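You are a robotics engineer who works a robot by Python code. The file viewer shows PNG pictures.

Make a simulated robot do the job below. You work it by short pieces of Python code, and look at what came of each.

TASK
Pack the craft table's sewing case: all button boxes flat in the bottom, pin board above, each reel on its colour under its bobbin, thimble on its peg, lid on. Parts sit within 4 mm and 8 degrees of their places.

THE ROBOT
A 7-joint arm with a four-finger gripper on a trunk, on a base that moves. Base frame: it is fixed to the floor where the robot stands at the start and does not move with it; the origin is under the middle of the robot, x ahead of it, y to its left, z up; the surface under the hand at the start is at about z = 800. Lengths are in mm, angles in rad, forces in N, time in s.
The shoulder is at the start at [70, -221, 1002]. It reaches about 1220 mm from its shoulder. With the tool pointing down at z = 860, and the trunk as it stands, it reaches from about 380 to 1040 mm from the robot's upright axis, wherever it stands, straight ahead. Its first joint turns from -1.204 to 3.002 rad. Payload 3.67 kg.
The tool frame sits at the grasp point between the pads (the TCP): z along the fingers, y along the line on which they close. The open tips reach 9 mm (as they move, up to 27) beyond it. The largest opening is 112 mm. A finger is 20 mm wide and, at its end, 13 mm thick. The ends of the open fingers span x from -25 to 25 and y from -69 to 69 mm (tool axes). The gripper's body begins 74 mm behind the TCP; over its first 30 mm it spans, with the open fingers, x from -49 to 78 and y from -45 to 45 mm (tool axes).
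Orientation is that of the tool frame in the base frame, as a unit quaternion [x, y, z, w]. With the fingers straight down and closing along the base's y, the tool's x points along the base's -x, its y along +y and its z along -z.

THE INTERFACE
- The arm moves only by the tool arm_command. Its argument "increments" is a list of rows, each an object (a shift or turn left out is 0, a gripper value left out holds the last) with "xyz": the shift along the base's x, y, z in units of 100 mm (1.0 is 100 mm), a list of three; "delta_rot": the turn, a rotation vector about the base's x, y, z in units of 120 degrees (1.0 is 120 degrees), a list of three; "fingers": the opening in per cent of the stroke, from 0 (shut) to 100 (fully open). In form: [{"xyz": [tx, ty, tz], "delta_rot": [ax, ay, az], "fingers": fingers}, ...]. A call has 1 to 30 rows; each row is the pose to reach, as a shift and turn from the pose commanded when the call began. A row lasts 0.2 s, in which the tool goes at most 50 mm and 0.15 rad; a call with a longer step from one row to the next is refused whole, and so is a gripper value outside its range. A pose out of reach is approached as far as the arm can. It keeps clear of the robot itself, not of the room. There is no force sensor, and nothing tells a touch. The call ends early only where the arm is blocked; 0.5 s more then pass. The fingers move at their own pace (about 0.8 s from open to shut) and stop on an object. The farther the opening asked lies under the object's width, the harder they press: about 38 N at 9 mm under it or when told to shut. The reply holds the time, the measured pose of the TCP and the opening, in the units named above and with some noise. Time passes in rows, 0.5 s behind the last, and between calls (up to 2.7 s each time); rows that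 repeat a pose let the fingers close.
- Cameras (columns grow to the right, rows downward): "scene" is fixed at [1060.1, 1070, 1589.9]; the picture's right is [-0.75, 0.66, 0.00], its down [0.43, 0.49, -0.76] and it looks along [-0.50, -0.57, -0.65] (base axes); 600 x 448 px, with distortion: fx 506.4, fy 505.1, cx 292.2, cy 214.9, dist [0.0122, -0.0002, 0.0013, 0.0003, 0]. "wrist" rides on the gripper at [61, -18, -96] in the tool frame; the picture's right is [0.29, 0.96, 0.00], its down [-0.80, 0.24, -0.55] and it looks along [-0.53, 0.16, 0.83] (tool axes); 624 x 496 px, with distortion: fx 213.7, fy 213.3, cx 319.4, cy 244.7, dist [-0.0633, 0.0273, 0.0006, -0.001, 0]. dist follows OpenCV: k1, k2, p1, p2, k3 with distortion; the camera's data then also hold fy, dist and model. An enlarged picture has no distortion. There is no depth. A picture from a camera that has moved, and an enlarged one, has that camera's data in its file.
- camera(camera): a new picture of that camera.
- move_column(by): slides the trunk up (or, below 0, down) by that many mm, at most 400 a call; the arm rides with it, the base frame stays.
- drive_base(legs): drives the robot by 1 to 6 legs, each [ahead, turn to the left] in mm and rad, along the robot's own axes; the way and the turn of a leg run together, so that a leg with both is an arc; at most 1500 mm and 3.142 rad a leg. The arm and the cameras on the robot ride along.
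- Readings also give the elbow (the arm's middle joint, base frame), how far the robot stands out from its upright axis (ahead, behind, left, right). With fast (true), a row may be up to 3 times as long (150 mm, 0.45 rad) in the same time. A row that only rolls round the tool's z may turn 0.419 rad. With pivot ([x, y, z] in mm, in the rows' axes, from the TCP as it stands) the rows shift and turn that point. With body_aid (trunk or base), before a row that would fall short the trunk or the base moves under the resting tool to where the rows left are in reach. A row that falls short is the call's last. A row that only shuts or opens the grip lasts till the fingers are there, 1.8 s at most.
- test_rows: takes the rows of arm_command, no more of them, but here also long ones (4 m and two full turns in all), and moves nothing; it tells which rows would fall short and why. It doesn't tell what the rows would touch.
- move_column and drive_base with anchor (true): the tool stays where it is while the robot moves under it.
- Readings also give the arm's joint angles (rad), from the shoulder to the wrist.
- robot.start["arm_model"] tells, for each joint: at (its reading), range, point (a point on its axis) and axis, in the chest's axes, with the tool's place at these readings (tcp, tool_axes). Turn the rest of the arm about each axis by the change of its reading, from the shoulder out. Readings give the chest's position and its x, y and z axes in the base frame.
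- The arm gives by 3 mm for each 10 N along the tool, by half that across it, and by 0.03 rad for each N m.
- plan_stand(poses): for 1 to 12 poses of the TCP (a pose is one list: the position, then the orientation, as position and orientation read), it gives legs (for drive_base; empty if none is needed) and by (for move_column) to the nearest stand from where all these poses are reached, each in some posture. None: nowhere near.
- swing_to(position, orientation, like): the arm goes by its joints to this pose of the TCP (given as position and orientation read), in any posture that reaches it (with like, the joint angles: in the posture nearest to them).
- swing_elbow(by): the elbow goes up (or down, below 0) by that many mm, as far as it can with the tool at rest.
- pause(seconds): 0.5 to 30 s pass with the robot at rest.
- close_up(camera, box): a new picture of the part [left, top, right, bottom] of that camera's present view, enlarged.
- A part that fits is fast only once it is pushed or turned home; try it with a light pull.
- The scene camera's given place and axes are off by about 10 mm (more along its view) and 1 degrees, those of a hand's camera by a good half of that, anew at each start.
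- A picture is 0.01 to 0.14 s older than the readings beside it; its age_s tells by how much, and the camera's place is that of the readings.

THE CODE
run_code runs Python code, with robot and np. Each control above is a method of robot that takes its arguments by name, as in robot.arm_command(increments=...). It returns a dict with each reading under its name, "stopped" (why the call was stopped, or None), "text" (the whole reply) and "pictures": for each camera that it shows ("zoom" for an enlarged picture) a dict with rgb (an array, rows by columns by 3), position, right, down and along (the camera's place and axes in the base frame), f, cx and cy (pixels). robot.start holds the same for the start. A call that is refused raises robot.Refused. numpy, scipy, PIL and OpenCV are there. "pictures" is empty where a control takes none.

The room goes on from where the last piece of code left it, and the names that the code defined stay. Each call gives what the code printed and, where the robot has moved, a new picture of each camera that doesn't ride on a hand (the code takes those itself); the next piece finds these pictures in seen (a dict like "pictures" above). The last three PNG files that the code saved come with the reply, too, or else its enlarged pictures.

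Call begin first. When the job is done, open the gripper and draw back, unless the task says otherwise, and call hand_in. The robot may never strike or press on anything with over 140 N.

Request:
begin()

```text
The code runs in /workdir/runs/start0.
clock: 0.0
position: [520.5, 135.6, 1126.8]
orientation: [0.001, 1.0, 0.0, 0.0]
finger_gap: 112.2
joint angles: [2.96, -0.038, 0.73, 1.822, -0.101, -1.159, 0.766]
elbow: [188.6, -177.6, 1508.5]
trunk travel left (down, up): [-450.0, 390.0]
robot x, y, heading: [-2.5, -2.7, 0.001]
stands out: [586.0, 280.0, 300.0, 300.0]
chest position: [0.7, -0.5, 1001.6]
chest axes: [[1.0, 0.0, -0.0001], [0.0, 1.0, 0.0001], [0.0001, -0.0001, 1.0]]
at 0 s; pictures: scene
```

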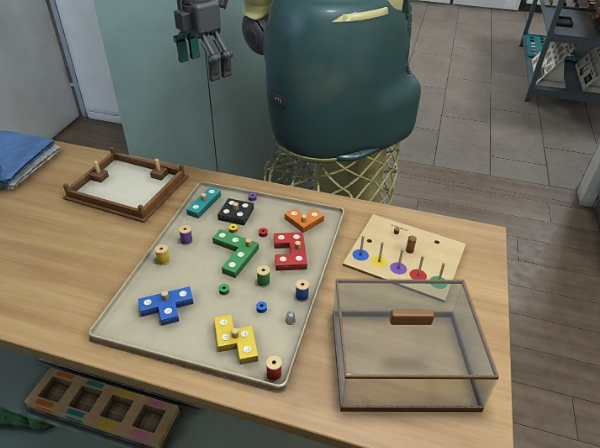

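```python
import numpy as np, cv2, json
from PIL import Image
print({k:(v if k not in('pictures',) else None) for k,v in robot.start.items()})
def save(p,name):
    Image.fromarray(p['rgb']).save(name)
r=robot.close_up(camera='scene',box=[50,130,200,240]); save(r['pictures']['zoom'],'z1.png')
print({k:v for k,v in r['pictures']['zoom'].items() if k!='rgb'}, r['pictures']['zoom']['rgb'].shape)
r=robot.close_up(camera='scene',box=[325,195,485,315]); save(r['pictures']['zoom'],'z2.png')
r=robot.camera(camera='wrist'); save(r['pictures']['wrist'],'w.png')
print({k:v for k,v in r['pictures']['wrist'].items() if k!='rgb'})
print(r['text'])
```

```text
{'stopped': None, 'text': 'clock: 0.0\nposition: [520.5, 135.6, 1126.8]\norientation: [0.001, 1.0, 0.0, 0.0]\nfinger_gap: 112.2\njoint angles: [2.96, -0.038, 0.73, 1.822, -0.101, -1.159, 0.766]\nelbow: [188.6, -177.6, 1508.5]\ntrunk travel left (down, up): [-450.0, 390.0]\nrobot x, y, heading: [-2.5, -2.7, 0.001]\nstands out: [586.0, 280.0, 300.0, 300.0]\nchest position: [0.7, -0.5, 1001.6]\nchest axes: [[1.0, 0.0, -0.0001], [0.0, 1.0, 0.0001], [0.0001, -0.0001, 1.0]]', 'clock': 0.0, 'position': [520.5, 135.6, 1126.8], 'orientation': [0.001, 1.0, 0.0, 0.0], 'finger_gap': 112.2, 'joint angles': [2.96, -0.038, 0.73, 1.822, -0.101, -1.159, 0.766], 'elbow': [188.6, -177.6, 1508.5], 'trunk travel left (down, up)': [-450.0, 390.0], 'robot x, y, heading': [-2.5, -2.7, 0.001], 'stands out': [586.0, 280.0, 300.0, 300.0], 'chest position': [0.7, -0.5, 1001.6], 'chest axes': [[1.0, 0.0, -0.0001], [0.0, 1.0, 0.0001], [0.0001, -0.0001, 1.0]], 'pictures': None, 'arm_model': {'at': [2.96008, -0.03857, 0.73042, 1.82265, -0.10071, -1.15925, 0.76637], 'range': [[-1.15192, 2.96706], [-0.40143, 2.56563], [-2.56563, 2.56563], [0.03491, 2.51327], [-2.86234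, 2.86234], [-2.00713, 2.00713], [-3.00197, 3.00197]], 'point': [[69.9, -136.0, 0.1], [69.9, -221.4, 0.1], [98.0, -215.3, 153.4], [190.3, -176.8, 505.4], [304.7, -71.7, 477.3], [520.1, 135.9, 346.8], [520.2, 135.9, 291.8]], 'axis': [[0.0, -1.0, 0.0001], [0.9836, 0.0, -0.1805], [0.1803, 0.0388, 0.9828], [-0.6614, 0.7444, 0.092], [0.6601, 0.636, -0.3998], [0.6939, -0.7201, 0.0002], [0.0003, 0.0, -1.0]], 'slides': [False, False, False, False, False, False, False], 'tcp': [520.2, 135.9, 125.3], 'tool_axes': [[-1.0, -0.0005, -0.0003], [-0.0005, 1.0, 0.0], [0.0003, 0.0, -1.0]]}}
{'position': array([1060.1, 1070. , 1589.9]), 'right': array([-0.7522,  0.6589,  0.    ]), 'down': array([ 0.4264,  0.4868, -0.7624]), 'along': array([-0.5024, -0.5734, -0.6471]), 'f': 2032.1, 'cx': 969.7, 'cy': 343.8, 'age_s': 0.102} (447, 600, 3)
{'position': array([ 460.2,  117.3, 1223.4]), 'right': array([-2.878e-01,  9.577e-01,  5.000e-04]), 'down': array([0.7974, 0.2394, 0.5539]), 'along': array([ 0.5304,  0.1598, -0.8325]), 'f': 213.7, 'cx': 319.4, 'cy': 244.7, 'fy': 213.3, 'dist': array([-0.0633,  0.0273,  0.0006, -0.001 ,  0.    ]), 'model': 'radial', 'age_s': 0.029}
taken
at 0 s; pictures: z1.png, z2.png, w.png
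```

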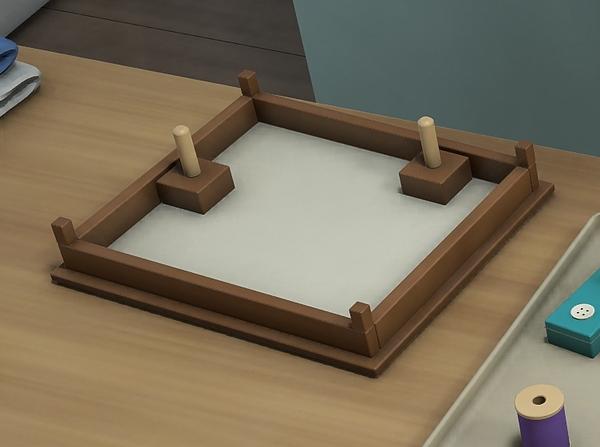

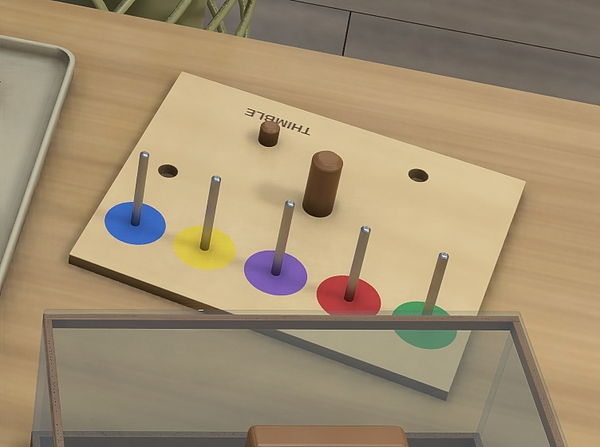

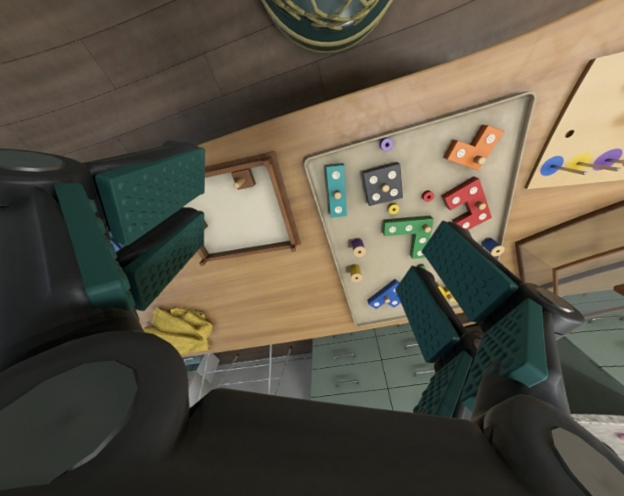

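```python
import pickle,os
P={}
def cu(cam,box,name):
    r=robot.close_up(camera=cam,box=box); p=r['pictures']['zoom']; save(p,name+'.png'); P[name]=p; return p
cu('scene',[170,175,340,300],'s_tray1')
cu('scene',[125,265,325,395],'s_tray2')
cu('scene',[320,265,510,420],'s_lid')
```

```text
at 0 s; pictures: s_tray1.png, s_tray2.png, s_lid.png
```

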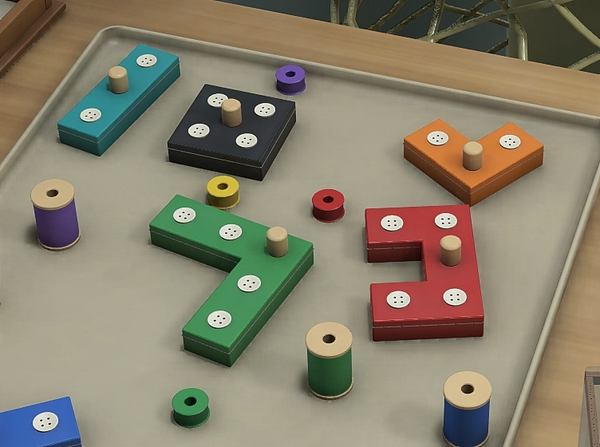

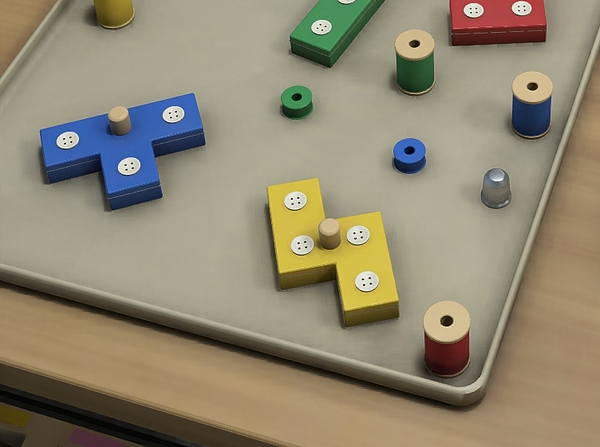

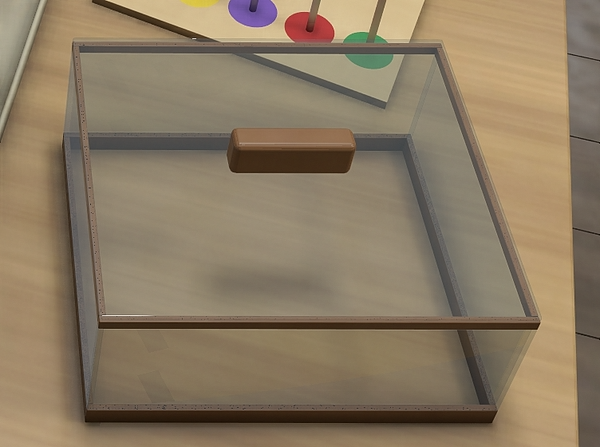

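```python
from scipy.spatial.transform import Rotation as Rot
def ray(p,u,v):
    if 'dist' in p and p.get('dist') is not None:
        K=np.array([[p['f'],0,p['cx']],[0,p.get('fy',p['f']),p['cy']],[0,0,1]])
        x,y=cv2.undistortPoints(np.array([[[u,v]]],float),K,np.array(p['dist']))[0,0]
    else:
        x,y=(u-p['cx'])/p['f'],(v-p['cy'])/p['f']
    d=x*np.array(p['right'])+y*np.array(p['down'])+np.array(p['along'])
    return np.array(p['position'],float),d/np.linalg.norm(d)
def onz(p,u,v,z):
    o,d=ray(p,u,v); return o+d*(z-o[2])/d[2]
s=robot.start['pictures']['scene']
for n,(u,v,z) in dict(case1=(64,196,805),case2=(143,222,805),case3=(188,175,805),case4=(112,153,825),
  tray1=(195,183,810),tray2=(343,207,810),tray3=(285,388,810),tray4=(90,338,810),
  b1=(374,214,806),b2=(465,243,806),b3=(445,300,806),b4=(343,263,806),lid1=(340,411,800),lid2=(483,411,800),lidh=(412,315,900),
  teal=(203,195,835),black=(235,204,835),orange=(303,216,835),red=(297,243,835),green=(248,241,835),blue=(165,294,835),yellow=(234,332,835),redreel=(274,361,835),tab1=(507,228,800),tab2=(512,447,800),tab3=(0,340,800),tab4=(60,142,800)).items():
    print(n,onz(s,u,v,z).round())
```

```text
case1 [831. -57. 805.]
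case2 [732. 162. 805.]
case3 [550.  70. 805.]
case4 [ 663. -128.  825.]
tray1 [559. 119. 810.]
tray2 [342. 438. 810.]
tray3 [763. 712. 810.]
tray4 [967. 397. 810.]
b1 [302. 502. 806.]
b2 [224. 704. 806.]
b3 [395. 773. 806.]
b4 [475. 568. 806.]
lid1 [718. 799. 800.]
lid2 [540. 954. 800.]
lidh [545. 792. 900.]
teal [587. 203. 835.]
black [549. 282. 835.]
orange [458. 420. 835.]
red [528. 479. 835.]
green [604. 404. 835.]
blue [817. 417. 835.]
yellow [769. 578. 835.]
redreel [753. 673. 835.]
tab1 [101. 736. 800.]
tab2 [ 558. 1017.  800.]
tab3 [1093.  283.  800.]
tab4 [ 737. -320.  800.]
at 0 s; pictures: none, as the robot has not moved
```

```python
def Rdown(yaw):  # yaw: direction the wrist camera faces (=-tool x), rad
    return Rot.from_euler('z',yaw)*Rot.from_quat([0,1,0,0])
h=np.radians(31)
q=list(Rdown(h).as_quat())
poses=[[690,15,830]+q,[690,15,1000]+q,[350,635,830]+q,[545,792,900]+q,[545,792,1050]+q,[817,417,830]+q,[753,673,830]+q,[753,673,950]+q,[458,420,830]+q,[587,203,830]+q]
r=robot.plan_stand(poses=[[float(a) for a in p] for p in poses]); print(r['text'])
```

```text
legs: [[0.0, -1.571], [-300.0, 0.0], [0.0, 2.094]]
by: 0.0
at 0 s; pictures: scene
```

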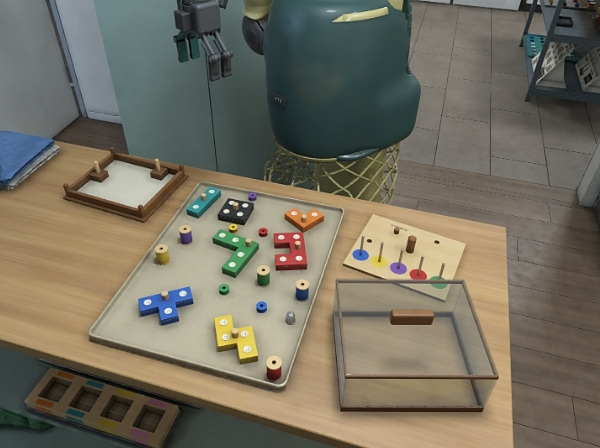

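```python
r=robot.drive_base(legs=[[0,1.849],[269,0],[0,-1.849+0.541]]); print(r['text'])
r=robot.camera(camera='wrist'); save(r['pictures']['wrist'],'w.png')
```

```text
clock: 9.5
position: [310.8, 637.1, 1126.2]
orientation: [-0.261, 0.965, 0.001, -0.001]
finger_gap: 112.2
joint angles: [2.96, -0.038, 0.73, 1.822, -0.099, -1.159, 0.766]
elbow: [184.0, 201.1, 1504.6]
trunk travel left (down, up): [-450.0, 390.0]
robot x, y, heading: [-71.0, 259.0, 0.529]
stands out: [586.0, 280.0, 300.0, 300.0]
chest position: [-68.1, 257.5, 1002.6]
chest axes: [[0.8638, 0.5039, -0.0001], [-0.5039, 0.8638, -0.0001], [0.0, 0.0001, 1.0]]
at 9 s; pictures: scene, w.png
```

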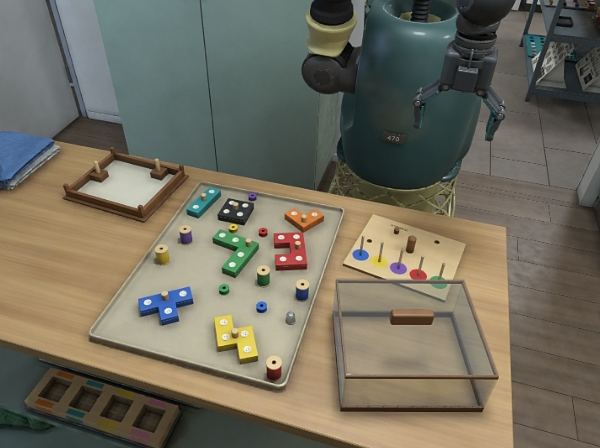

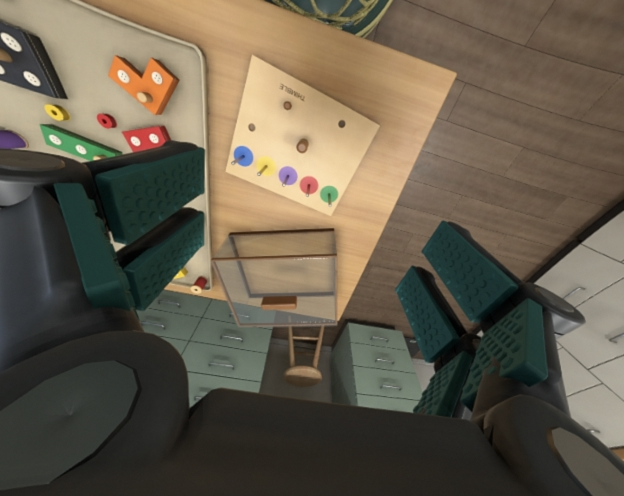

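```python
r=robot.camera(camera='wrist'); print([k for k in r.keys()])
for i in range(6):
    r=robot.pause(seconds=0.5); c=robot.camera(camera='wrist')['pictures']['wrist']
    print(r['position'],r['orientation'],r['finger_gap'],r['joint angles'],c['position'],c['right'],c['along'])
```

```text
['stopped', 'text', 'taken', 'pictures']
[310.6, 637.3, 1126.3] [-0.261, 0.965, 0.001, -0.001] 112.2 [2.96, -0.04, 0.73, 1.822, -0.099, -1.159, 0.766] [ 268.8  591.4 1224. ] [-0.7337  0.6795  0.0009] [ 0.3763  0.4074 -0.8321]
[310.5, 637.4, 1126.3] [-0.262, 0.965, 0.001, -0.001] 112.2 [2.96, -0.04, 0.73, 1.822, -0.099, -1.159, 0.766] [ 268.8  591.5 1224. ] [-0.7339  0.6793  0.0009] [ 0.3762  0.4075 -0.8321]
[310.5, 637.4, 1126.3] [-0.262, 0.965, 0.001, -0.001] 112.2 [2.96, -0.04, 0.73, 1.822, -0.099, -1.159, 0.766] [ 268.8  591.5 1224. ] [-0.7338  0.6793  0.0009] [ 0.3762  0.4075 -0.8321]
[310.6, 637.4, 1126.3] [-0.262, 0.965, 0.001, -0.001] 112.2 [2.96, -0.038, 0.73, 1.822, -0.099, -1.159, 0.766] [ 268.8  591.5 1224. ] [-0.7338  0.6794  0.0009] [ 0.3763  0.4075 -0.8321]
[310.5, 637.3, 1126.3] [-0.262, 0.965, 0.001, -0.001] 112.2 [2.96, -0.038, 0.73, 1.822, -0.099, -1.159, 0.766] [ 268.8  591.5 1224. ] [-0.7338  0.6794  0.0009] [ 0.3762  0.4075 -0.8321]
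[310.5, 637.4, 1126.3] [-0.262, 0.965, 0.001, -0.001] 112.2 [2.96, -0.038, 0.73, 1.822, -0.099, -1.159, 0.766] [ 268.8  591.5 1224. ] [-0.7338  0.6794  0.0009] [ 0.3762  0.4075 -0.8321]
at 13 s; pictures: scene
```

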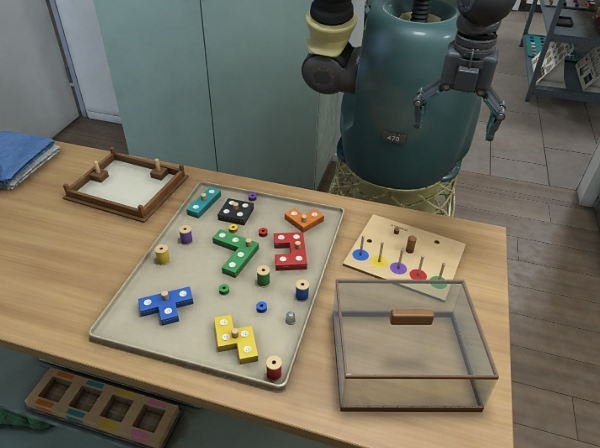

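```python
lib = r'''
import numpy as np, cv2, pickle
from PIL import Image, ImageDraw
from scipy.spatial.transform import Rotation as Rot
from scipy.optimize import least_squares
np.set_printoptions(suppress=True,precision=3,linewidth=160)
def upd(r):
    if 'position' in r:
        S['r']=r; S['p']=np.array(r['position'],float); S['R']=Rot.from_quat(r['orientation']); S['gap']=r['finger_gap']; S['q']=np.array(r['joint angles'])
    return r
def resync():
    upd(robot.pause(seconds=0.5)); S['cp']=S['p'].copy(); S['cR']=S['R']
def rows_to(p,R,step=30,astep=0.12,p0=None,R0=None):
    p0=S['cp'] if p0 is None else p0; R0=S['cR'] if R0 is None else R0
    dp=np.array(p,float)-p0; rv=(R*R0.inv()).as_rotvec()
    n=max(1,int(np.ceil(max(np.linalg.norm(dp)/step,np.linalg.norm(rv)/astep))))
    out=[]
    for i in range(1,n+1):
        s=i/n
        out.append((p0+dp*s,Rot.from_rotvec(rv*s)*R0))
    return out
def send(poses,fingers=None):
    for k in range(0,len(poses),30):
        ch=poses[k:k+30]; rows=[]
        for (p,R) in ch:
            d={'xyz':[float(a) for a in (p-S['cp'])/100],'delta_rot':[float(a) for a in (R*S['cR'].inv()).as_rotvec()/np.radians(120)]}
            if fingers is not None: d['fingers']=float(fingers)
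            rows.append(d)
        r=upd(robot.arm_command(increments=rows))
        S['cp']=ch[-1][0].copy(); S['cR']=ch[-1][1]
        if r['stopped']:
            print('STOPPED',r['stopped'],r['text']); raise RuntimeError('stopped: '+str(r['stopped']))
    return r
def goto(p,R=None,step=30,astep=0.12,fingers=None,hold=1):
    R=S['cR'] if R is None else R
    ps=rows_to(p,R,step,astep); ps+= [ps[-1]]*hold
    return send(ps,fingers)
def rel(d,**k): return goto(S['cp']+np.array(d,float),**k)
def grip(f,hold=2):
    return send([(S['cp'],S['cR'])]*hold,f)
def yaw_of(R):
    m=R.as_matrix(); return np.degrees(np.arctan2(-m[1,0],-m[0,0]))
def Rd(yawdeg): return Rot.from_euler('z',yawdeg,degrees=True)*Rot.from_quat([0,1,0,0])
def st():
    m=S['R'].as_matrix()
    print('p',S['p'],'cmd',S['cp'].round(1),'yaw %.2f'%yaw_of(S['R']),'z',m[:,2],'gap',S['gap'],'q',S['q'],'elb',S['r']['elbow'])
def test(p,R):
    d={'xyz':[float(a) for a in (np.array(p)-S['cp'])/100],'delta_rot':[float(a) for a in (R*S['cR'].inv()).as_rotvec()/np.radians(120)]}
    return robot.test_rows(increments=[d])['text']
def save(p,name): Image.fromarray(p['rgb'] if isinstance(p,dict) else p).save(name)
def snap(name,box=None,cam='wrist',show=True):
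    if box is None: p=robot.camera(camera=cam)['pictures'][cam]
    else: p=robot.close_up(camera=cam,box=[int(round(b)) for b in box])['pictures']['zoom']
    p=dict(p); p['cam']=cam; p['tp']=S['p'].copy(); p['tq']=S['R'].as_quat(); p['gap']=S['gap']; P[name]=p
    if show: save(p,name+'.png')
    return p
def campose(p):
    M=np.array([p['right'],p['down'],p['along']]).T
    M=Rot.from_matrix(M).as_matrix(); o=np.array(p['position'],float)
    c=CAL[p.get('cam','scene')]
    return o+M@c[:3], M@Rot.from_rotvec(c[3:6]).as_matrix()
def Kof(p): return np.array([[p['f'],0,p['cx']],[0,p.get('fy',p['f']),p['cy']],[0,0,1]])
def ray(p,u,v):
    if p.get('dist') is not None:
        x,y=cv2.undistortPoints(np.array([[[u,v]]],float),Kof(p),np.array(p['dist']))[0,0]
    else: x,y=(u-p['cx'])/p['f'],(v-p['cy'])/p['f']
    o,M=campose(p); d=M@np.array([x,y,1.]); return o,d/np.linalg.norm(d)
def onz(p,u,v,z):
    o,d=ray(p,u,v); return o+d*(z-o[2])/d[2]
def proj(p,X):
    o,M=campose(p); X=np.asarray(X,float); c=(X-o)@M
    x=c[...,0]/c[...,2]; y=c[...,1]/c[...,2]
    if p.get('dist') is not None:
        k1,k2,p1,p2,k3=p['dist']; r2=x*x+y*y; g=1+k1*r2+k2*r2*r2+k3*r2**3
        x,y=x*g+2*p1*x*y+p2*(r2+2*x*x), y*g+p1*(r2+2*y*y)+2*p2*x*y
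    return np.stack([p['f']*x+p['cx'],p.get('fy',p['f'])*y+p['cy']],-1)
def look(name,X,zoom=4,cam='wrist',show=True):
    f=snap('_full_'+cam,cam=cam,show=False); u,v=proj(f,X); H,W=f['rgb'].shape[:2]
    w,h=W/zoom,H/zoom
    l=min(max(u-w/2,0),W-w); t=min(max(v-h/2,0),H-h)
    return snap(name,[l,t,l+w,t+h],cam,show)
def tri(obs):
    A=np.zeros((3,3)); b=np.zeros(3)
    for p,u,v in obs:
        o,d=ray(p,u,v); Q=np.eye(3)-np.outer(d,d); A+=Q; b+=Q@o
    X=np.linalg.solve(A,b)
    return X,[np.linalg.norm(np.cross(X-ray(p,u,v)[0],ray(p,u,v)[1])) for p,u,v in obs]
def ortho(p,c,z,size=200,res=0.25,ang=0):
    # picture: right = local +x, up = local +y
    n=int(size/res); a=(np.arange(n)-(n-1)/2)*res; gx,gy=np.meshgrid(a,-a); ca,sa=np.cos(np.radians(ang)),np.sin(np.radians(ang))
    X=np.stack([c[0]+ca*gx-sa*gy,c[1]+sa*gx+ca*gy,np.full_like(gx,z)],-1)
    uv=proj(p,X).astype(np.float32)
    return cv2.remap(p['rgb'],uv[...,0],uv[...,1],cv2.INTER_CUBIC)
def dump(): pickle.dump((P,CAL),open('state.pkl','wb'))
'''
open('lib.py','w').write(lib)
S={}; CAL={'wrist':np.zeros(6),'scene':np.zeros(6)}
exec(lib)
resync(); st()
goto([370,650,1050],Rd(30)); st()
snap('w')
look('a1',[350,635,806],2.5)
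```

```text
p [ 310.5  637.4 1126.3] cmd [ 310.5  637.4 1126.3] yaw 30.38 z [-0.002  0.001 -1.   ] gap 112.2 q [ 2.96  -0.038  0.73   1.822 -0.099 -1.159  0.766] elb [184.0, 201.1, 1504.6]
p [ 372.1  649.1 1050.5] cmd [ 370.  650. 1050.] yaw 29.91 z [-0.003 -0.005 -1.   ] gap 112.2 q [ 2.751  0.033  0.766  1.831 -0.332 -1.07   0.892] elb [294.1, 217.3, 1471.1]
at 14 s; pictures: scene, w.png, a1.png
```

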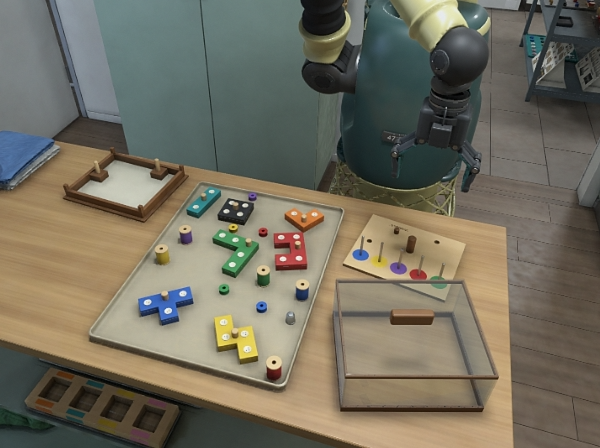

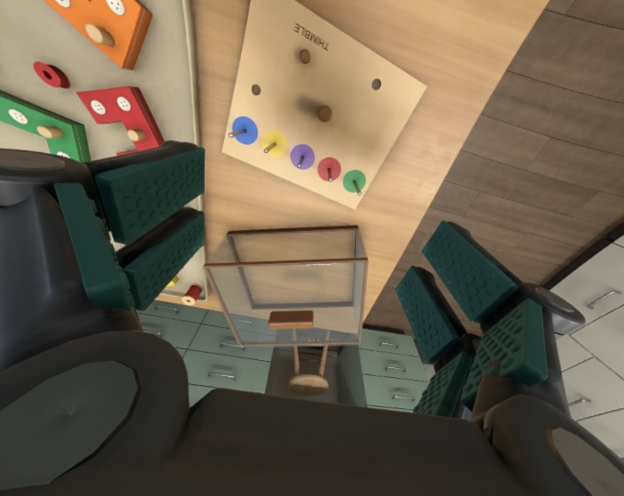

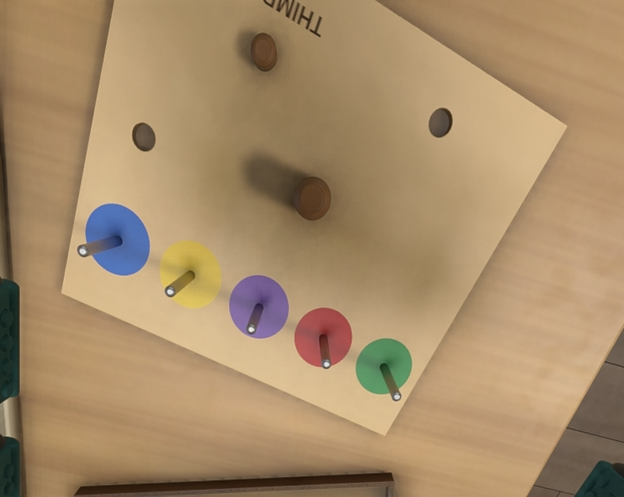

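```python
CAMT=np.array([61,-18,-96.])
def pose_for_view(L,dist,yaw,tilt=0,roll=0,ahead=8):
    # tool orientation: yaw, then tilt about the camera's horizontal; camera looks at L, 'ahead' deg toward the fingers from tool z
    R=Rd(yaw)*Rot.from_rotvec(np.radians(tilt)*np.array([0.288,0.958,0]))*Rot.from_rotvec(np.radians(roll)*np.array([0.958,-0.288,0]))
    d=np.array([-0.958*np.sin(np.radians(ahead)),0.288*np.sin(np.radians(ahead)),np.cos(np.radians(ahead))])
    c=np.array(L)-R.apply(d)*dist
    return c-R.apply(CAMT),R
L=np.array([560,385,820.])
views=[(30,0,0,330),(30,20,0,260),(75,0,0,260),(120,10,0,330),(165,0,0,260),(120,-10,15,300),(30,0,-15,280),(-15,15,0,330),(-60,0,0,260)]
for yaw,tilt,roll,d in views:
    p,R=pose_for_view(L,d,yaw,tilt,roll); print(yaw,p.round(),R.as_matrix()[:,2].round(2),test(p,R))
```

```text
30 [ 572.  398. 1051.] [ 0.  0. -1.] every row is in reach
30 [616. 444. 962.] [-0.23 -0.25 -0.94] every row is in reach
75 [559. 412. 981.] [ 0.  0. -1.] every row is in reach
120 [ 518.  425. 1044.] [ 0.13 -0.12 -0.98] every row is in reach
165 [533. 384. 981.] [ 0.  0. -1.] every row is in reach
120 [ 533.  339. 1015.] [ 0.06  0.3  -0.95] every row is in reach
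30 [611. 371. 995.] [-0.19  0.18 -0.97] every row is in reach
-15 [ 637.  387. 1038.] [-0.26 -0.01 -0.97] every row is in reach
-60 [580. 366. 981.] [ 0.  0. -1.] every row is in reach
at 14 s; pictures: scene
```

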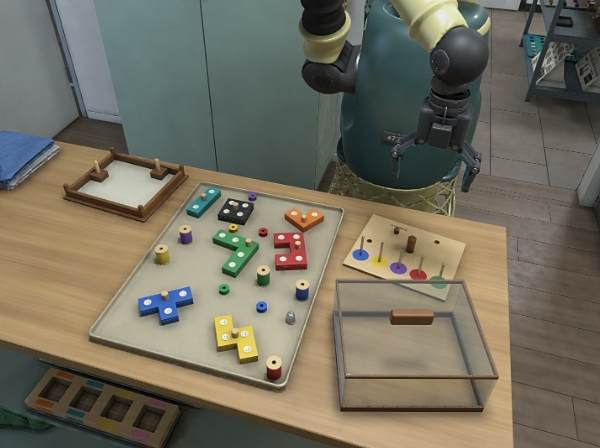

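```python
for i,(yaw,tilt,roll,d) in enumerate(views):
    p,R=pose_for_view(L,d,yaw,tilt,roll); goto(p,R,hold=3); st()
    snap('cf%d'%i,show=False)
    look('c%d'%i,L,2,show=False)
def sheet(names,fn,cols=3,scale=1.0):
    ims=[P[n]['rgb'] if isinstance(n,str) else n for n in names]
    ims=[cv2.resize(a,None,fx=scale,fy=scale,interpolation=cv2.INTER_AREA) for a in ims]
    h=max(a.shape[0] for a in ims); w=max(a.shape[1] for a in ims); rows=(len(ims)+cols-1)//cols
    o=np.zeros((rows*h,cols*w,3),np.uint8)
    for i,a in enumerate(ims): o[i//cols*h:i//cols*h+a.shape[0],i%cols*w:i%cols*w+a.shape[1]]=a
    save(o,fn)
sheet(['c%d'%i for i in range(9)],'sh.png',3,0.7)
```

```text
p [ 574.   395.6 1052.1] cmd [ 572.3  397.6 1050.8] yaw 29.91 z [-0.001 -0.004 -1.   ] gap 112.2 q [ 2.843  0.456  0.421  1.96  -0.586 -1.147  0.599] elb [360.1, 0.9, 1443.6]
p [617.1 443.9 963.4] cmd [615.7 443.8 962.3] yaw 28.88 z [-0.232 -0.247 -0.941] gap 112.2 q [ 2.532  0.314  0.44   1.71  -0.497 -1.367  0.52 ] elb [446.8, 132.3, 1391.2]
p [561.6 409.9 981.3] cmd [559.5 412.4 981.5] yaw 74.63 z [ 0.007  0.    -1.   ] gap 112.2 q [ 2.684  0.572  0.574  2.04  -0.812 -1.117  0.04 ] elb [434.0, -13.1, 1387.2]
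p [ 520.   423.  1042.9] cmd [ 518.4  424.6 1044.2] yaw 119.77 z [ 0.127 -0.115 -0.985] gap 112.2 q [ 2.69   0.564  0.766  2.047 -0.901 -1.337 -0.576] elb [424.4, -7.6, 1401.1]
p [534.6 384.7 982.5] cmd [532.6 384.5 981.5] yaw 164.94 z [-0.002  0.    -1.   ] gap 112.2 q [ 2.532  0.805  0.85   2.122 -1.005 -1.325 -1.34 ] elb [489.8, -84.5, 1302.7]
p [ 534.9  337.8 1016.4] cmd [ 533.5  338.9 1015.1] yaw 120.19 z [ 0.056  0.304 -0.951] gap 112.2 q [ 2.698  1.051  0.789  2.234 -1.063 -1.182 -0.583] elb [449.9, -204.4, 1246.7]
p [613.5 369.5 994.7] cmd [611.3 370.5 995. ] yaw 30.56 z [-0.186  0.174 -0.967] gap 112.2 q [ 2.648  0.771  0.562  1.925 -0.682 -1.194  0.599] elb [464.0, -93.5, 1328.2]
p [ 638.2  386.9 1037.9] cmd [ 636.8  387.  1038.3] yaw -15.31 z [-0.261 -0.012 -0.965] gap 112.2 q [ 2.67   0.51   0.421  1.73  -0.454 -1.365  1.203] elb [430.7, 11.8, 1398.3]
p [580.1 366.4 983. ] cmd [579.7 366.  981.5] yaw -60.00 z [ 0.001 -0.003 -1.   ] gap 112.2 q [ 2.873  0.274  0.169  2.053 -0.4   -0.901  1.929] elb [315.8, 68.0, 1478.4]
at 37 s; pictures: scene, sh.png
```

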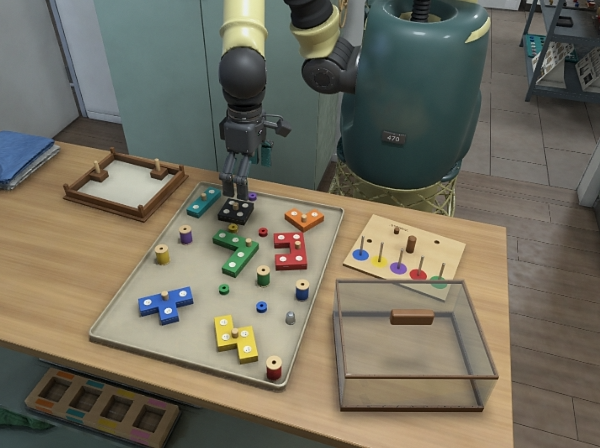

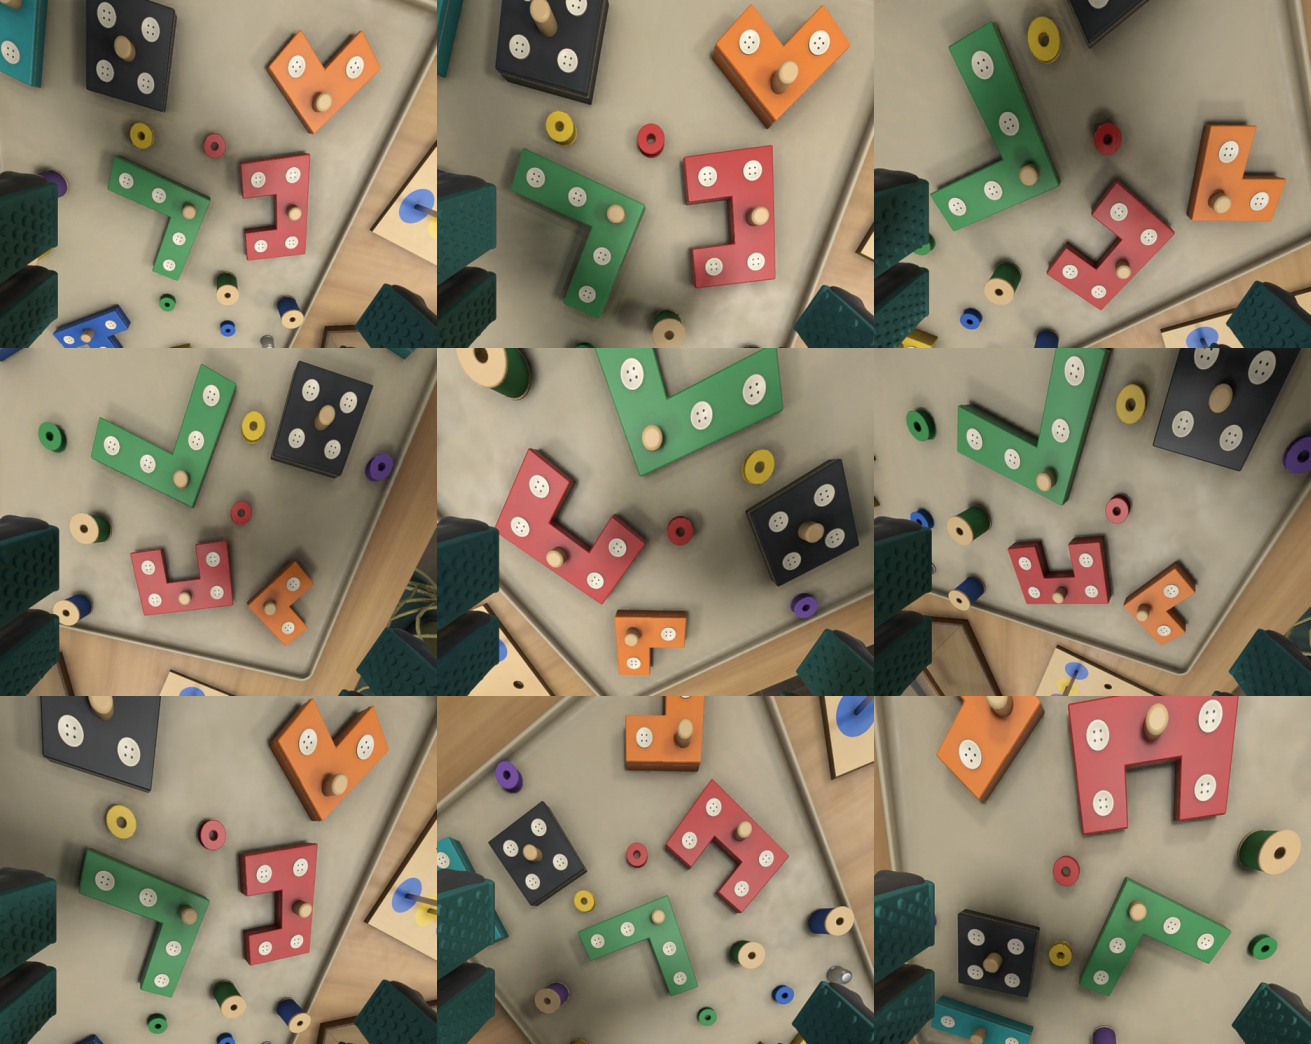

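```python
lib2=r'''
from scipy.ndimage import map_coordinates, gaussian_filter1d
def sample(p,X):
    uv=proj(p,X).astype(np.float32); sh=uv.shape[:-1]; uv=uv.reshape(-1,sh[-1],2)
    a=cv2.remap(p['rgb'].astype(np.float32),uv[...,0],uv[...,1],cv2.INTER_LINEAR,borderMode=cv2.BORDER_REPLICATE)
    return a.reshape(sh+(3,))
def fitcircle(p,c,z,r,w=2.0,score=None,iters=3,fixr=False,angs=None):
    # score(rgb)-> scalar that is high inside; else colour gradient size
    c=np.array(c[:2],float); th=np.linspace(0,2*np.pi,72,endpoint=False) if angs is None else np.radians(angs)
    for it in range(iters):
        rr=np.arange(max(0.1,r-w),r+w,0.05)
        X=np.stack([c[0]+np.outer(np.cos(th),rr),c[1]+np.outer(np.sin(th),rr),np.full((len(th),len(rr)),z)],-1)
        a=sample(p,X)
        if score is None: g=np.linalg.norm(gaussian_filter1d(a,4,axis=1,order=1),axis=-1)
        else: g=-gaussian_filter1d(score(a),4,axis=1,order=1)
        k=g.argmax(1); pts=X[np.arange(len(th)),k,:2]
        if fixr:
            f=least_squares(lambda x:np.linalg.norm(pts-x,axis=1)-r,c,loss='cauchy',f_scale=0.15); c=f.x
        else:
            f=least_squares(lambda x:np.linalg.norm(pts-x[:2],axis=1)-x[2],[*c,r],loss='cauchy',f_scale=0.15); c=f.x[:2]; r=f.x[2]
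        w=max(0.8,w*0.6)
    return c,r,float(np.mean(np.abs(f.fun)<0.25))
def whiteness(a): return a.min(-1)
def find_buttons(p,z,c=(600,400),size=600,res=0.5):
    o=ortho(p,c,z,size,res); hsv=cv2.cvtColor(o,cv2.COLOR_RGB2HSV).astype(float)
    out=[]
    mn=o.min(-1).astype(np.float32)
    k=int(12/res); yy,xx=np.mgrid[-k:k+1,-k:k+1]; rr=np.hypot(xx,yy)*res
    ker=((rr>4.0)&(rr<6.5))/((rr>4.0)&(rr<6.5)).sum()-((rr>9)&(rr<11.5))/((rr>9)&(rr<11.5)).sum()
    s=cv2.filter2D(mn,-1,ker.astype(np.float32))
    mx=cv2.dilate(s,np.ones((25,25)))
    n=o.shape[0]
    for y,x in zip(*np.where((s==mx)&(s>45))):
        X=np.array([c[0]+(x-(n-1)/2)*res,c[1]-(y-(n-1)/2)*res])
        uv=proj(p,[*X,z]); H,W=p['rgb'].shape[:2]
        cc,r,q=fitcircle(p,X,z,7.5,2.5,whiteness)
        e=proj(p,np.array([[cc[0]+8*np.cos(t),cc[1]+8*np.sin(t),z] for t in np.arange(0,6.3,0.5)]))
        if e.min()<1 or e[:,0].max()>W-2 or e[:,1].max()>H-2: continue
        out.append((cc,r,q))
    return out
'''
open('lib2.py','w').write(lib2); exec(lib2)
det={}
for i in range(9):
    det[i]=find_buttons(P['c%d'%i],822)
    print(i,[(tuple(c.round(1).tolist()),round(float(r),1),round(q,2)) for c,r,q in det[i]])
```

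```text
0 [((606.1, 574.4), 6.4, 0.36), ((461.9, 549.9), 7.0, 0.32), ((443.3, 540.6), 6.7, 0.39), ((416.4, 530.6), 6.5, 0.4), ((544.4, 493.8), 7.4, 0.97), ((641.9, 485.8), 5.9, 0.46), ((573.0, 472.6), 7.4, 0.99), ((523.0, 469.7), 7.0, 0.83), ((502.3, 436.4), 7.3, 0.96), ((793.9, 418.3), 7.4, 0.86), ((530.9, 415.3), 7.3, 1.0), ((668.8, 414.9), 7.3, 0.97), ((839.6, 407.7), 7.3, 0.78), ((447.1, 406.0), 6.9, 0.85), ((414.8, 403.4), 7.3, 1.0), ((636.1, 401.2), 7.3, 0.97), ((859.4, 392.6), 7.4, 0.88), ((606.5, 388.7), 7.0, 0.97), ((451.0, 368.4), 7.3, 1.0), ((869.4, 366.6), 7.3, 0.4), ((870.4, 366.0), 7.0, 0.38), ((617.1, 354.8), 7.4, 0.99), ((630.7, 322.2), 7.3, 0.96), ((774.7, 311.6), 7.8, 0.35), ((777.6, 306.2), 6.2, 0.33), ((554.4, 286.3), 7.4, 1.0), ((524.7, 267.2), 7.4, 1.0), ((550.0, 257.8), 7.1, 0.96), ((573.5, 256.7), 7.4, 1.0)]
1 [((542.8, 493.5), 7.5, 1.0), ((572.0, 471.9), 7.5, 1.0), ((516.9, 466.4), 7.3, 0.94), ((499.7, 435.0), 7.5, 1.0), ((669.8, 412.8), 7.5, 1.0), ((528.9, 413.5), 7.5, 1.0), ((410.1, 401.5), 7.5, 1.0), ((438.0, 400.8), 7.2, 0.88), ((636.4, 398.9), 7.5, 1.0), ((603.4, 382.5), 7.2, 1.0), ((447.2, 365.8), 7.5, 1.0), ((617.0, 351.6), 7.5, 1.0), ((630.9, 318.5), 7.5, 1.0), ((552.9, 281.9), 7.5, 1.0), ((572.3, 251.8), 7.5, 1.0)]
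2 [((405.7, 548.3), 7.2, 0.36), ((467.6, 545.5), 7.6, 0.47), ((447.7, 535.8), 6.8, 0.39), ((424.9, 526.4), 5.9, 0.43), ((415.9, 523.5), 6.8, 0.42), ((549.0, 490.7), 7.4, 1.0), ((645.7, 486.3), 6.4, 0.5), ((525.9, 468.0), 7.2, 0.9), ((578.0, 469.2), 7.4, 1.0), ((725.4, 462.5), 8.3, 0.4), ((506.4, 432.7), 7.4, 1.0), ((535.4, 411.3), 7.4, 1.0), ((674.6, 410.8), 7.3, 1.0), ((447.9, 402.8), 7.1, 0.88), ((417.6, 399.3), 7.4, 1.0), ((641.7, 396.9), 7.4, 1.0), ((454.4, 363.8), 7.4, 1.0), ((622.6, 350.0), 7.4, 1.0), ((636.4, 317.1), 7.4, 1.0)]
3 [((635.6, 587.8), 8.0, 0.36), ((607.9, 585.7), 7.9, 0.4), ((613.2, 567.0), 7.0, 0.43), ((470.5, 548.6), 7.7, 0.38), ((452.1, 540.3), 7.1, 0.42), ((553.5, 490.3), 7.3, 0.94), ((647.7, 480.8), 5.7, 0.44), ((582.1, 469.2), 7.3, 0.99), ((531.6, 464.7), 6.9, 0.92), ((511.2, 433.1), 7.4, 0.99), ((539.9, 412.0), 7.4, 0.99), ((677.7, 411.3), 7.3, 0.97), ((455.3, 401.3), 6.8, 0.69), ((423.3, 400.2), 7.3, 0.88), ((645.2, 397.7), 7.3, 1.0), ((615.1, 383.6), 7.0, 0.99), ((459.6, 365.1), 7.3, 0.97), ((626.3, 351.2), 7.3, 1.0), ((640.0, 318.5), 7.3, 1.0), ((563.4, 282.3), 7.4, 1.0), ((533.5, 263.0), 7.5, 1.0), ((558.3, 251.9), 7.1, 0.96), ((582.6, 252.3), 7.4, 1.0), ((552.7, 233.0), 7.4, 1.0)]
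4 [((477.7, 551.2), 7.2, 0.44), ((569.8, 547.8), 7.9, 0.51), ((445.8, 536.4), 6.1, 0.31), ((432.7, 531.4), 6.5, 0.4), ((492.6, 528.0), 8.2, 0.36), ((562.8, 519.0), 7.0, 0.47), ((538.5, 510.1), 7.0, 0.4), ((555.9, 495.5), 7.3, 1.0), ((584.6, 474.3), 7.3, 1.0), ((531.2, 471.5), 7.1, 0.97), ((564.0, 453.3), 8.7, 0.4), ((513.3, 438.1), 7.4, 1.0), ((542.3, 416.9), 7.4, 1.0), ((453.4, 406.9), 7.0, 0.75), ((424.8, 404.9), 7.4, 0.94), ((648.4, 402.6), 7.3, 1.0), ((616.5, 389.0), 7.1, 1.0), ((461.2, 369.5), 7.4, 0.99), ((629.5, 355.8), 7.4, 1.0), ((643.4, 322.7), 7.4, 1.0), ((566.1, 286.1), 7.5, 1.0), ((535.8, 266.6), 7.6, 0.99), ((558.6, 254.3), 7.4, 0.94), ((585.5, 255.9), 7.5, 0.99), ((555.2, 236.3), 7.6, 0.96)]
5 [((612.4, 580.4), 6.3, 0.47), ((474.1, 540.9), 6.7, 0.43), ((453.7, 532.3), 6.5, 0.46), ((431.1, 523.1), 6.5, 0.44), ((553.6, 491.7), 7.3, 0.88), ((651.2, 491.2), 6.3, 0.54), ((530.4, 473.4), 7.0, 0.88), ((582.2, 470.7), 7.3, 0.92), ((511.5, 434.8), 7.4, 0.86), ((540.2, 413.7), 7.3, 0.97), ((677.8, 412.9), 7.3, 0.99), ((453.8, 409.4), 6.9, 0.61), ((423.6, 402.1), 7.3, 0.93), ((645.4, 399.3), 7.3, 0.99), ((614.8, 391.8), 7.0, 1.0), ((460.0, 367.0), 7.3, 0.99), ((626.6, 353.0), 7.3, 1.0), ((640.4, 320.3), 7.3, 1.0), ((564.1, 284.2), 7.3, 1.0), ((534.2, 265.0), 7.4, 1.0)]
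6 [((596.5, 584.2), 7.0, 0.35), ((462.1, 546.4), 8.1, 0.47), ((443.5, 537.0), 6.1, 0.38), ((420.1, 527.7), 5.8, 0.47), ((542.5, 494.6), 7.4, 0.99), ((641.3, 491.4), 6.2, 0.29), ((517.9, 473.9), 7.2, 0.86), ((571.5, 473.2), 7.4, 1.0), ((550.7, 446.6), 9.5, 0.44), ((500.1, 436.6), 7.4, 0.97), ((529.1, 415.3), 7.4, 1.0), ((668.1, 414.8), 7.4, 0.94), ((440.5, 408.9), 7.1, 0.75), ((411.9, 403.3), 7.4, 1.0), ((635.2, 400.9), 7.4, 0.99), ((448.5, 368.0), 7.4, 1.0), ((616.1, 354.0), 7.4, 1.0), ((715.2, 322.2), 6.5, 0.47), ((629.9, 321.1), 7.3, 1.0), ((553.0, 284.9), 7.4, 1.0), ((572.3, 255.0), 7.4, 1.0)]
7 [((600.5, 576.4), 6.0, 0.4), ((729.5, 558.4), 6.6, 0.36), ((463.0, 555.5), 7.5, 0.44), ((444.7, 546.4), 6.0, 0.44), ((542.4, 497.3), 7.4, 1.0), ((636.0, 488.5), 7.2, 0.4), ((571.0, 476.1), 7.4, 1.0), ((517.6, 472.1), 7.0, 0.93), ((500.1, 439.9), 7.4, 1.0), ((528.7, 418.7), 7.4, 1.0), ((667.4, 418.0), 7.4, 0.97), ((441.5, 408.5), 6.9, 0.76), ((634.4, 404.2), 7.4, 0.96), ((448.6, 371.9), 7.3, 1.0), ((615.3, 357.7), 7.4, 1.0), ((629.1, 324.8), 7.4, 0.99), ((552.2, 289.0), 7.4, 1.0), ((522.3, 269.9), 7.4, 1.0), ((544.4, 259.2), 7.1, 0.97), ((571.4, 259.1), 7.4, 1.0), ((541.5, 240.1), 7.4, 1.0)]
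8 [((545.0, 501.2), 7.3, 1.0), ((642.3, 494.2), 6.6, 0.43), ((573.9, 480.1), 7.4, 1.0), ((523.2, 475.8), 7.1, 0.97), ((502.8, 443.5), 7.3, 1.0), ((531.6, 422.4), 7.3, 1.0), ((671.1, 422.2), 7.4, 1.0), ((637.9, 408.3), 7.4, 1.0), ((608.5, 393.4), 7.2, 1.0), ((451.5, 375.3), 7.3, 1.0), ((618.7, 361.3), 7.4, 0.96), ((632.7, 328.3), 7.5, 0.96), ((555.4, 292.2), 7.5, 0.99), ((525.4, 273.0), 7.5, 0.99), ((574.8, 262.1), 7.5, 0.96), ((550.8, 259.7), 7.3, 0.83), ((544.8, 243.0), 7.5, 0.96), ((557.9, 171.4), 7.6, 0.86)]
at 37 s; pictures: none, as the robot has not moved
```

```python
B0={'r1':(548,494),'r2':(577,473),'r3':(506,437),'r4':(535,416),'g1':(673,415),'g2':(640,401),'g3':(621,354),'g4':(635,322),'o1':(418,402),'o2':(454,368),'k1':(558,285),'k2':(528,266),'k3':(578,256),'k4':(548,237)}
obs=[]
for i in range(9):
    for c,r,q in det[i]:
        if q<0.8 or r<7.25: continue
        for k,b in B0.items():
            if np.linalg.norm(c-b)<11: obs.append(('c%d'%i,k,proj(P['c%d'%i],[*c,822])))
keys=list(B0)
def res(x,ret=False):
    CAL['wrist']=x[:6]; X=x[6:].reshape(-1,3); out=[]
    for n,k,uv in obs: out.append(proj(P[n],X[keys.index(k)])-uv)
    return np.concatenate(out)
x0=np.r_[np.zeros(6),np.array([[*B0[k],822] for k in keys]).ravel()]
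f=least_squares(res,x0,x_scale=np.r_[1,1,1,.01,.01,.01,np.ones(42)],loss='soft_l1',f_scale=0.5)
e=res(f.x).reshape(-1,2); print(len(obs),f.x[:3],np.degrees(f.x[3:6]),np.sqrt((e**2).mean()))
print(f.x[6:].reshape(-1,3))
for i in range(9):
    m=[j for j,o in enumerate(obs) if o[0]=='c%d'%i]; print(i,e[m].mean(0),e[m].std(0))
cov=np.linalg.inv(f.jac.T@f.jac)*(e**2).mean(); print(np.sqrt(np.diag(cov))[:9])
```

```text
112 [ 0.618  4.482 10.454] [ 0.418 -0.727  0.586] 0.7111844226224858
[[551.661 491.743 827.015]
 [578.884 471.133 826.892]
 [510.387 437.25  827.384]
 [537.552 416.639 827.135]
 [670.865 414.397 826.114]
 [638.983 401.539 826.288]
 [620.042 356.918 826.298]
 [632.946 325.089 826.237]
 [425.348 407.333 827.084]
 [459.99  372.713 827.669]
 [558.267 291.658 826.755]
 [529.299 273.576 826.9  ]
 [576.278 262.786 827.13 ]
 [547.227 244.379 826.887]]
0 [-1.096 -1.063] [0.283 0.314]
1 [-0.888 -0.753] [0.264 0.357]
2 [0.916 0.319] [0.315 0.349]
3 [0.128 0.038] [0.133 0.21 ]
4 [-0.316 -0.014] [0.224 0.173]
5 [0.508 0.437] [0.25  0.297]
6 [-0.868  0.803] [0.321 0.509]
7 [0.509 0.159] [0.128 0.2  ]
8 [ 0.903 -0.121] [0.449 0.245]
[0.56  1.032 1.371 0.002 0.005 0.009 1.131 0.864 1.311]
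at 37 s; pictures: none, as the robot has not moved
```

```python
def projm(p,X,cal,intr=np.zeros(3),pert=np.zeros(6)):
    M=Rot.from_matrix(np.array([p['right'],p['down'],p['along']]).T).as_matrix(); o=np.array(p['position'],float)
    o=o+M@cal[:3]+pert[:3]; M=Rot.from_rotvec(pert[3:]).as_matrix()@M@Rot.from_rotvec(cal[3:6]).as_matrix()
    c=(X-o)@M; x=c[...,0]/c[...,2]*(1+intr[0])+intr[1]; y=c[...,1]/c[...,2]*(1+intr[0])+intr[2]
    return np.stack([p['f']*x+p['cx'],p['f']*y+p['cy']],-1)
names=['c%d'%i for i in range(9)]
oi={n:(np.array([keys.index(o[1]) for o in obs if o[0]==n]),np.array([o[2] for o in obs if o[0]==n])) for n in names}
def run(useI,sp,sr):
    def res(x):
        X=x[9:51].reshape(-1,3); pe=x[51:].reshape(-1,6); out=[]
        for j,n in enumerate(names): out.append((projm(P[n],X[oi[n][0]],x[:6],x[6:9],pe[j])-oi[n][1]).ravel()/0.15)
        out.append((pe/np.array([sp]*3+[sr]*3)).ravel()); out.append(x[6:9]/(0.05 if useI else 1e-6))
        return np.concatenate(out)
    x0=np.r_[f.x[:6],0,0,0,f.x[6:],np.zeros(54)]
    g=least_squares(res,x0,x_scale='jac'); x=g.x
    cov=np.linalg.inv(g.jac.T@g.jac); sd=np.sqrt(np.diag(cov))
    print('I',useI,sp,sr,'cal',x[:3],np.degrees(x[3:6]),'intr',x[6:9]*100,'rms',np.sqrt((g.fun[:224]**2).mean())*0.15,'sd',sd[:3],np.degrees(sd[3:6]),sd[6:9]*100)
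    X=x[9:51].reshape(-1,3); print('  z',X[:,2].mean(),X[:,2].std(),'pitch',np.linalg.norm(X[4]-X[5]),np.linalg.norm(X[0]-X[2])/2)
    return x
x=run(True,1e-4,1e-7); x=run(False,0.5,0.003); print(x[51:].reshape(-1,6)*[1,1,1,1e3,1e3,1e3]); x2=run(True,0.5,0.003); print(x2[51:].reshape(-1,6)*[1,1,1,1e3,1e3,1e3])
```

```text
I True 0.0001 1e-07 cal [ 1.04   4.718 10.594] [ 0.562 -0.756  0.384] intr [-0.732 -0.068 -0.545] rms 0.6938531049808045 sd [0.073 0.154 0.204] [0.026 0.039 0.072] [0.11  0.029 0.082]
  z 827.0588877249062 0.4719636706269417 pitch 34.67260090423306 34.42331555302684
I False 0.5 0.003 cal [ 0.914  2.758 12.315] [ 0.296 -0.365 -0.226] intr [-0. -0.  0.] rms 0.04247758273870322 sd [0.23  0.92  1.689] [0.07  0.115 0.182] [0. 0. 0.]
  z 825.7273985555269 0.1156179753912523 pitch 34.04302492101779 34.06865230319731
[[-0.094 -0.396 -0.005 -2.01  -0.135 -0.038]
 [-0.125 -0.501 -0.182  0.175 -1.672  0.182]
 [-0.283  0.461 -0.295 -0.772  1.145 -0.07 ]
 [-0.079 -0.165  0.057  0.636  0.319  0.306]
 [ 0.045  0.389  0.009 -0.857  0.385 -0.295]
 [-0.289 -0.009 -0.405 -0.821  0.429  1.12 ]
 [ 0.519 -0.158  0.178 -0.822 -0.575 -1.132]
 [-0.012  0.071  0.052  0.936 -0.548  0.921]
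 [ 0.318  0.308  0.592  0.713  0.59  -0.605]]
I True 0.5 0.003 cal [ 0.747  2.967 11.707] [ 0.217 -0.361 -0.259] intr [ 0.181 -0.083  0.212] rms 0.029266942776200414 sd [0.246 0.93  1.758] [0.107 0.116 0.185] [0.277 0.037 0.179]
  z 826.4611992025011 0.10987148293802494 pitch 33.9412827459653 33.96011656198789
[[-0.144 -0.432 -0.001 -1.909 -0.497 -0.138]
 [-0.1   -0.536 -0.208 -0.323 -1.089  0.239]
 [-0.334  0.37  -0.323 -0.227  0.904 -0.11 ]
 [-0.058  0.001  0.069 -0.203  0.032  0.268]
 [ 0.034  0.337  0.037 -0.973  0.382 -0.238]
 [-0.211 -0.051 -0.47   0.14   0.62   1.024]
 [ 0.476  0.011  0.234 -0.825 -0.458 -0.995]
 [ 0.034  0.007  0.046  1.008 -0.064  1.002]
 [ 0.302  0.293  0.616  0.577  0.018 -0.645]]
at 37 s; pictures: none, as the robot has not moved
```

```python
CAL['wrist']=np.r_[(x[:6]+x2[:6])/2]
print(CAL)
goto([640,520,1000],Rd(48.8+90),hold=3); st()
ims=[]
for fg in [100,50,25,12,0]:
    grip(fg,3); print(fg,S['gap'])
    look('gs%d'%fg,S['p']+[0,0,30],6,cam='scene',show=False); snap('gw%d'%fg,show=False)
sheet(['gs%d'%g for g in [100,50,25,12,0]],'sh.png',3,0.8)
sheet(['gw%d'%g for g in [50,25,12,0]],'sh2.png',2,1)
```

```text
{'wrist': array([ 0.831,  2.863, 12.011,  0.004, -0.006, -0.004]), 'scene': array([0., 0., 0., 0., 0., 0.])}
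p [617.  456.  993.8] cmd [ 640.  520. 1000.] yaw -155.51 z [-0.003 -0.003 -1.   ] gap 112.2 q [ 2.773 -0.26  -0.124  1.852  0.347 -0.972  3.018] elb [220.4, 322.5, 1459.7]
100 112.2
50 55.8
25 27.5
12 13.7
0 0.2
at 45 s; pictures: scene, sh.png, sh2.png
```

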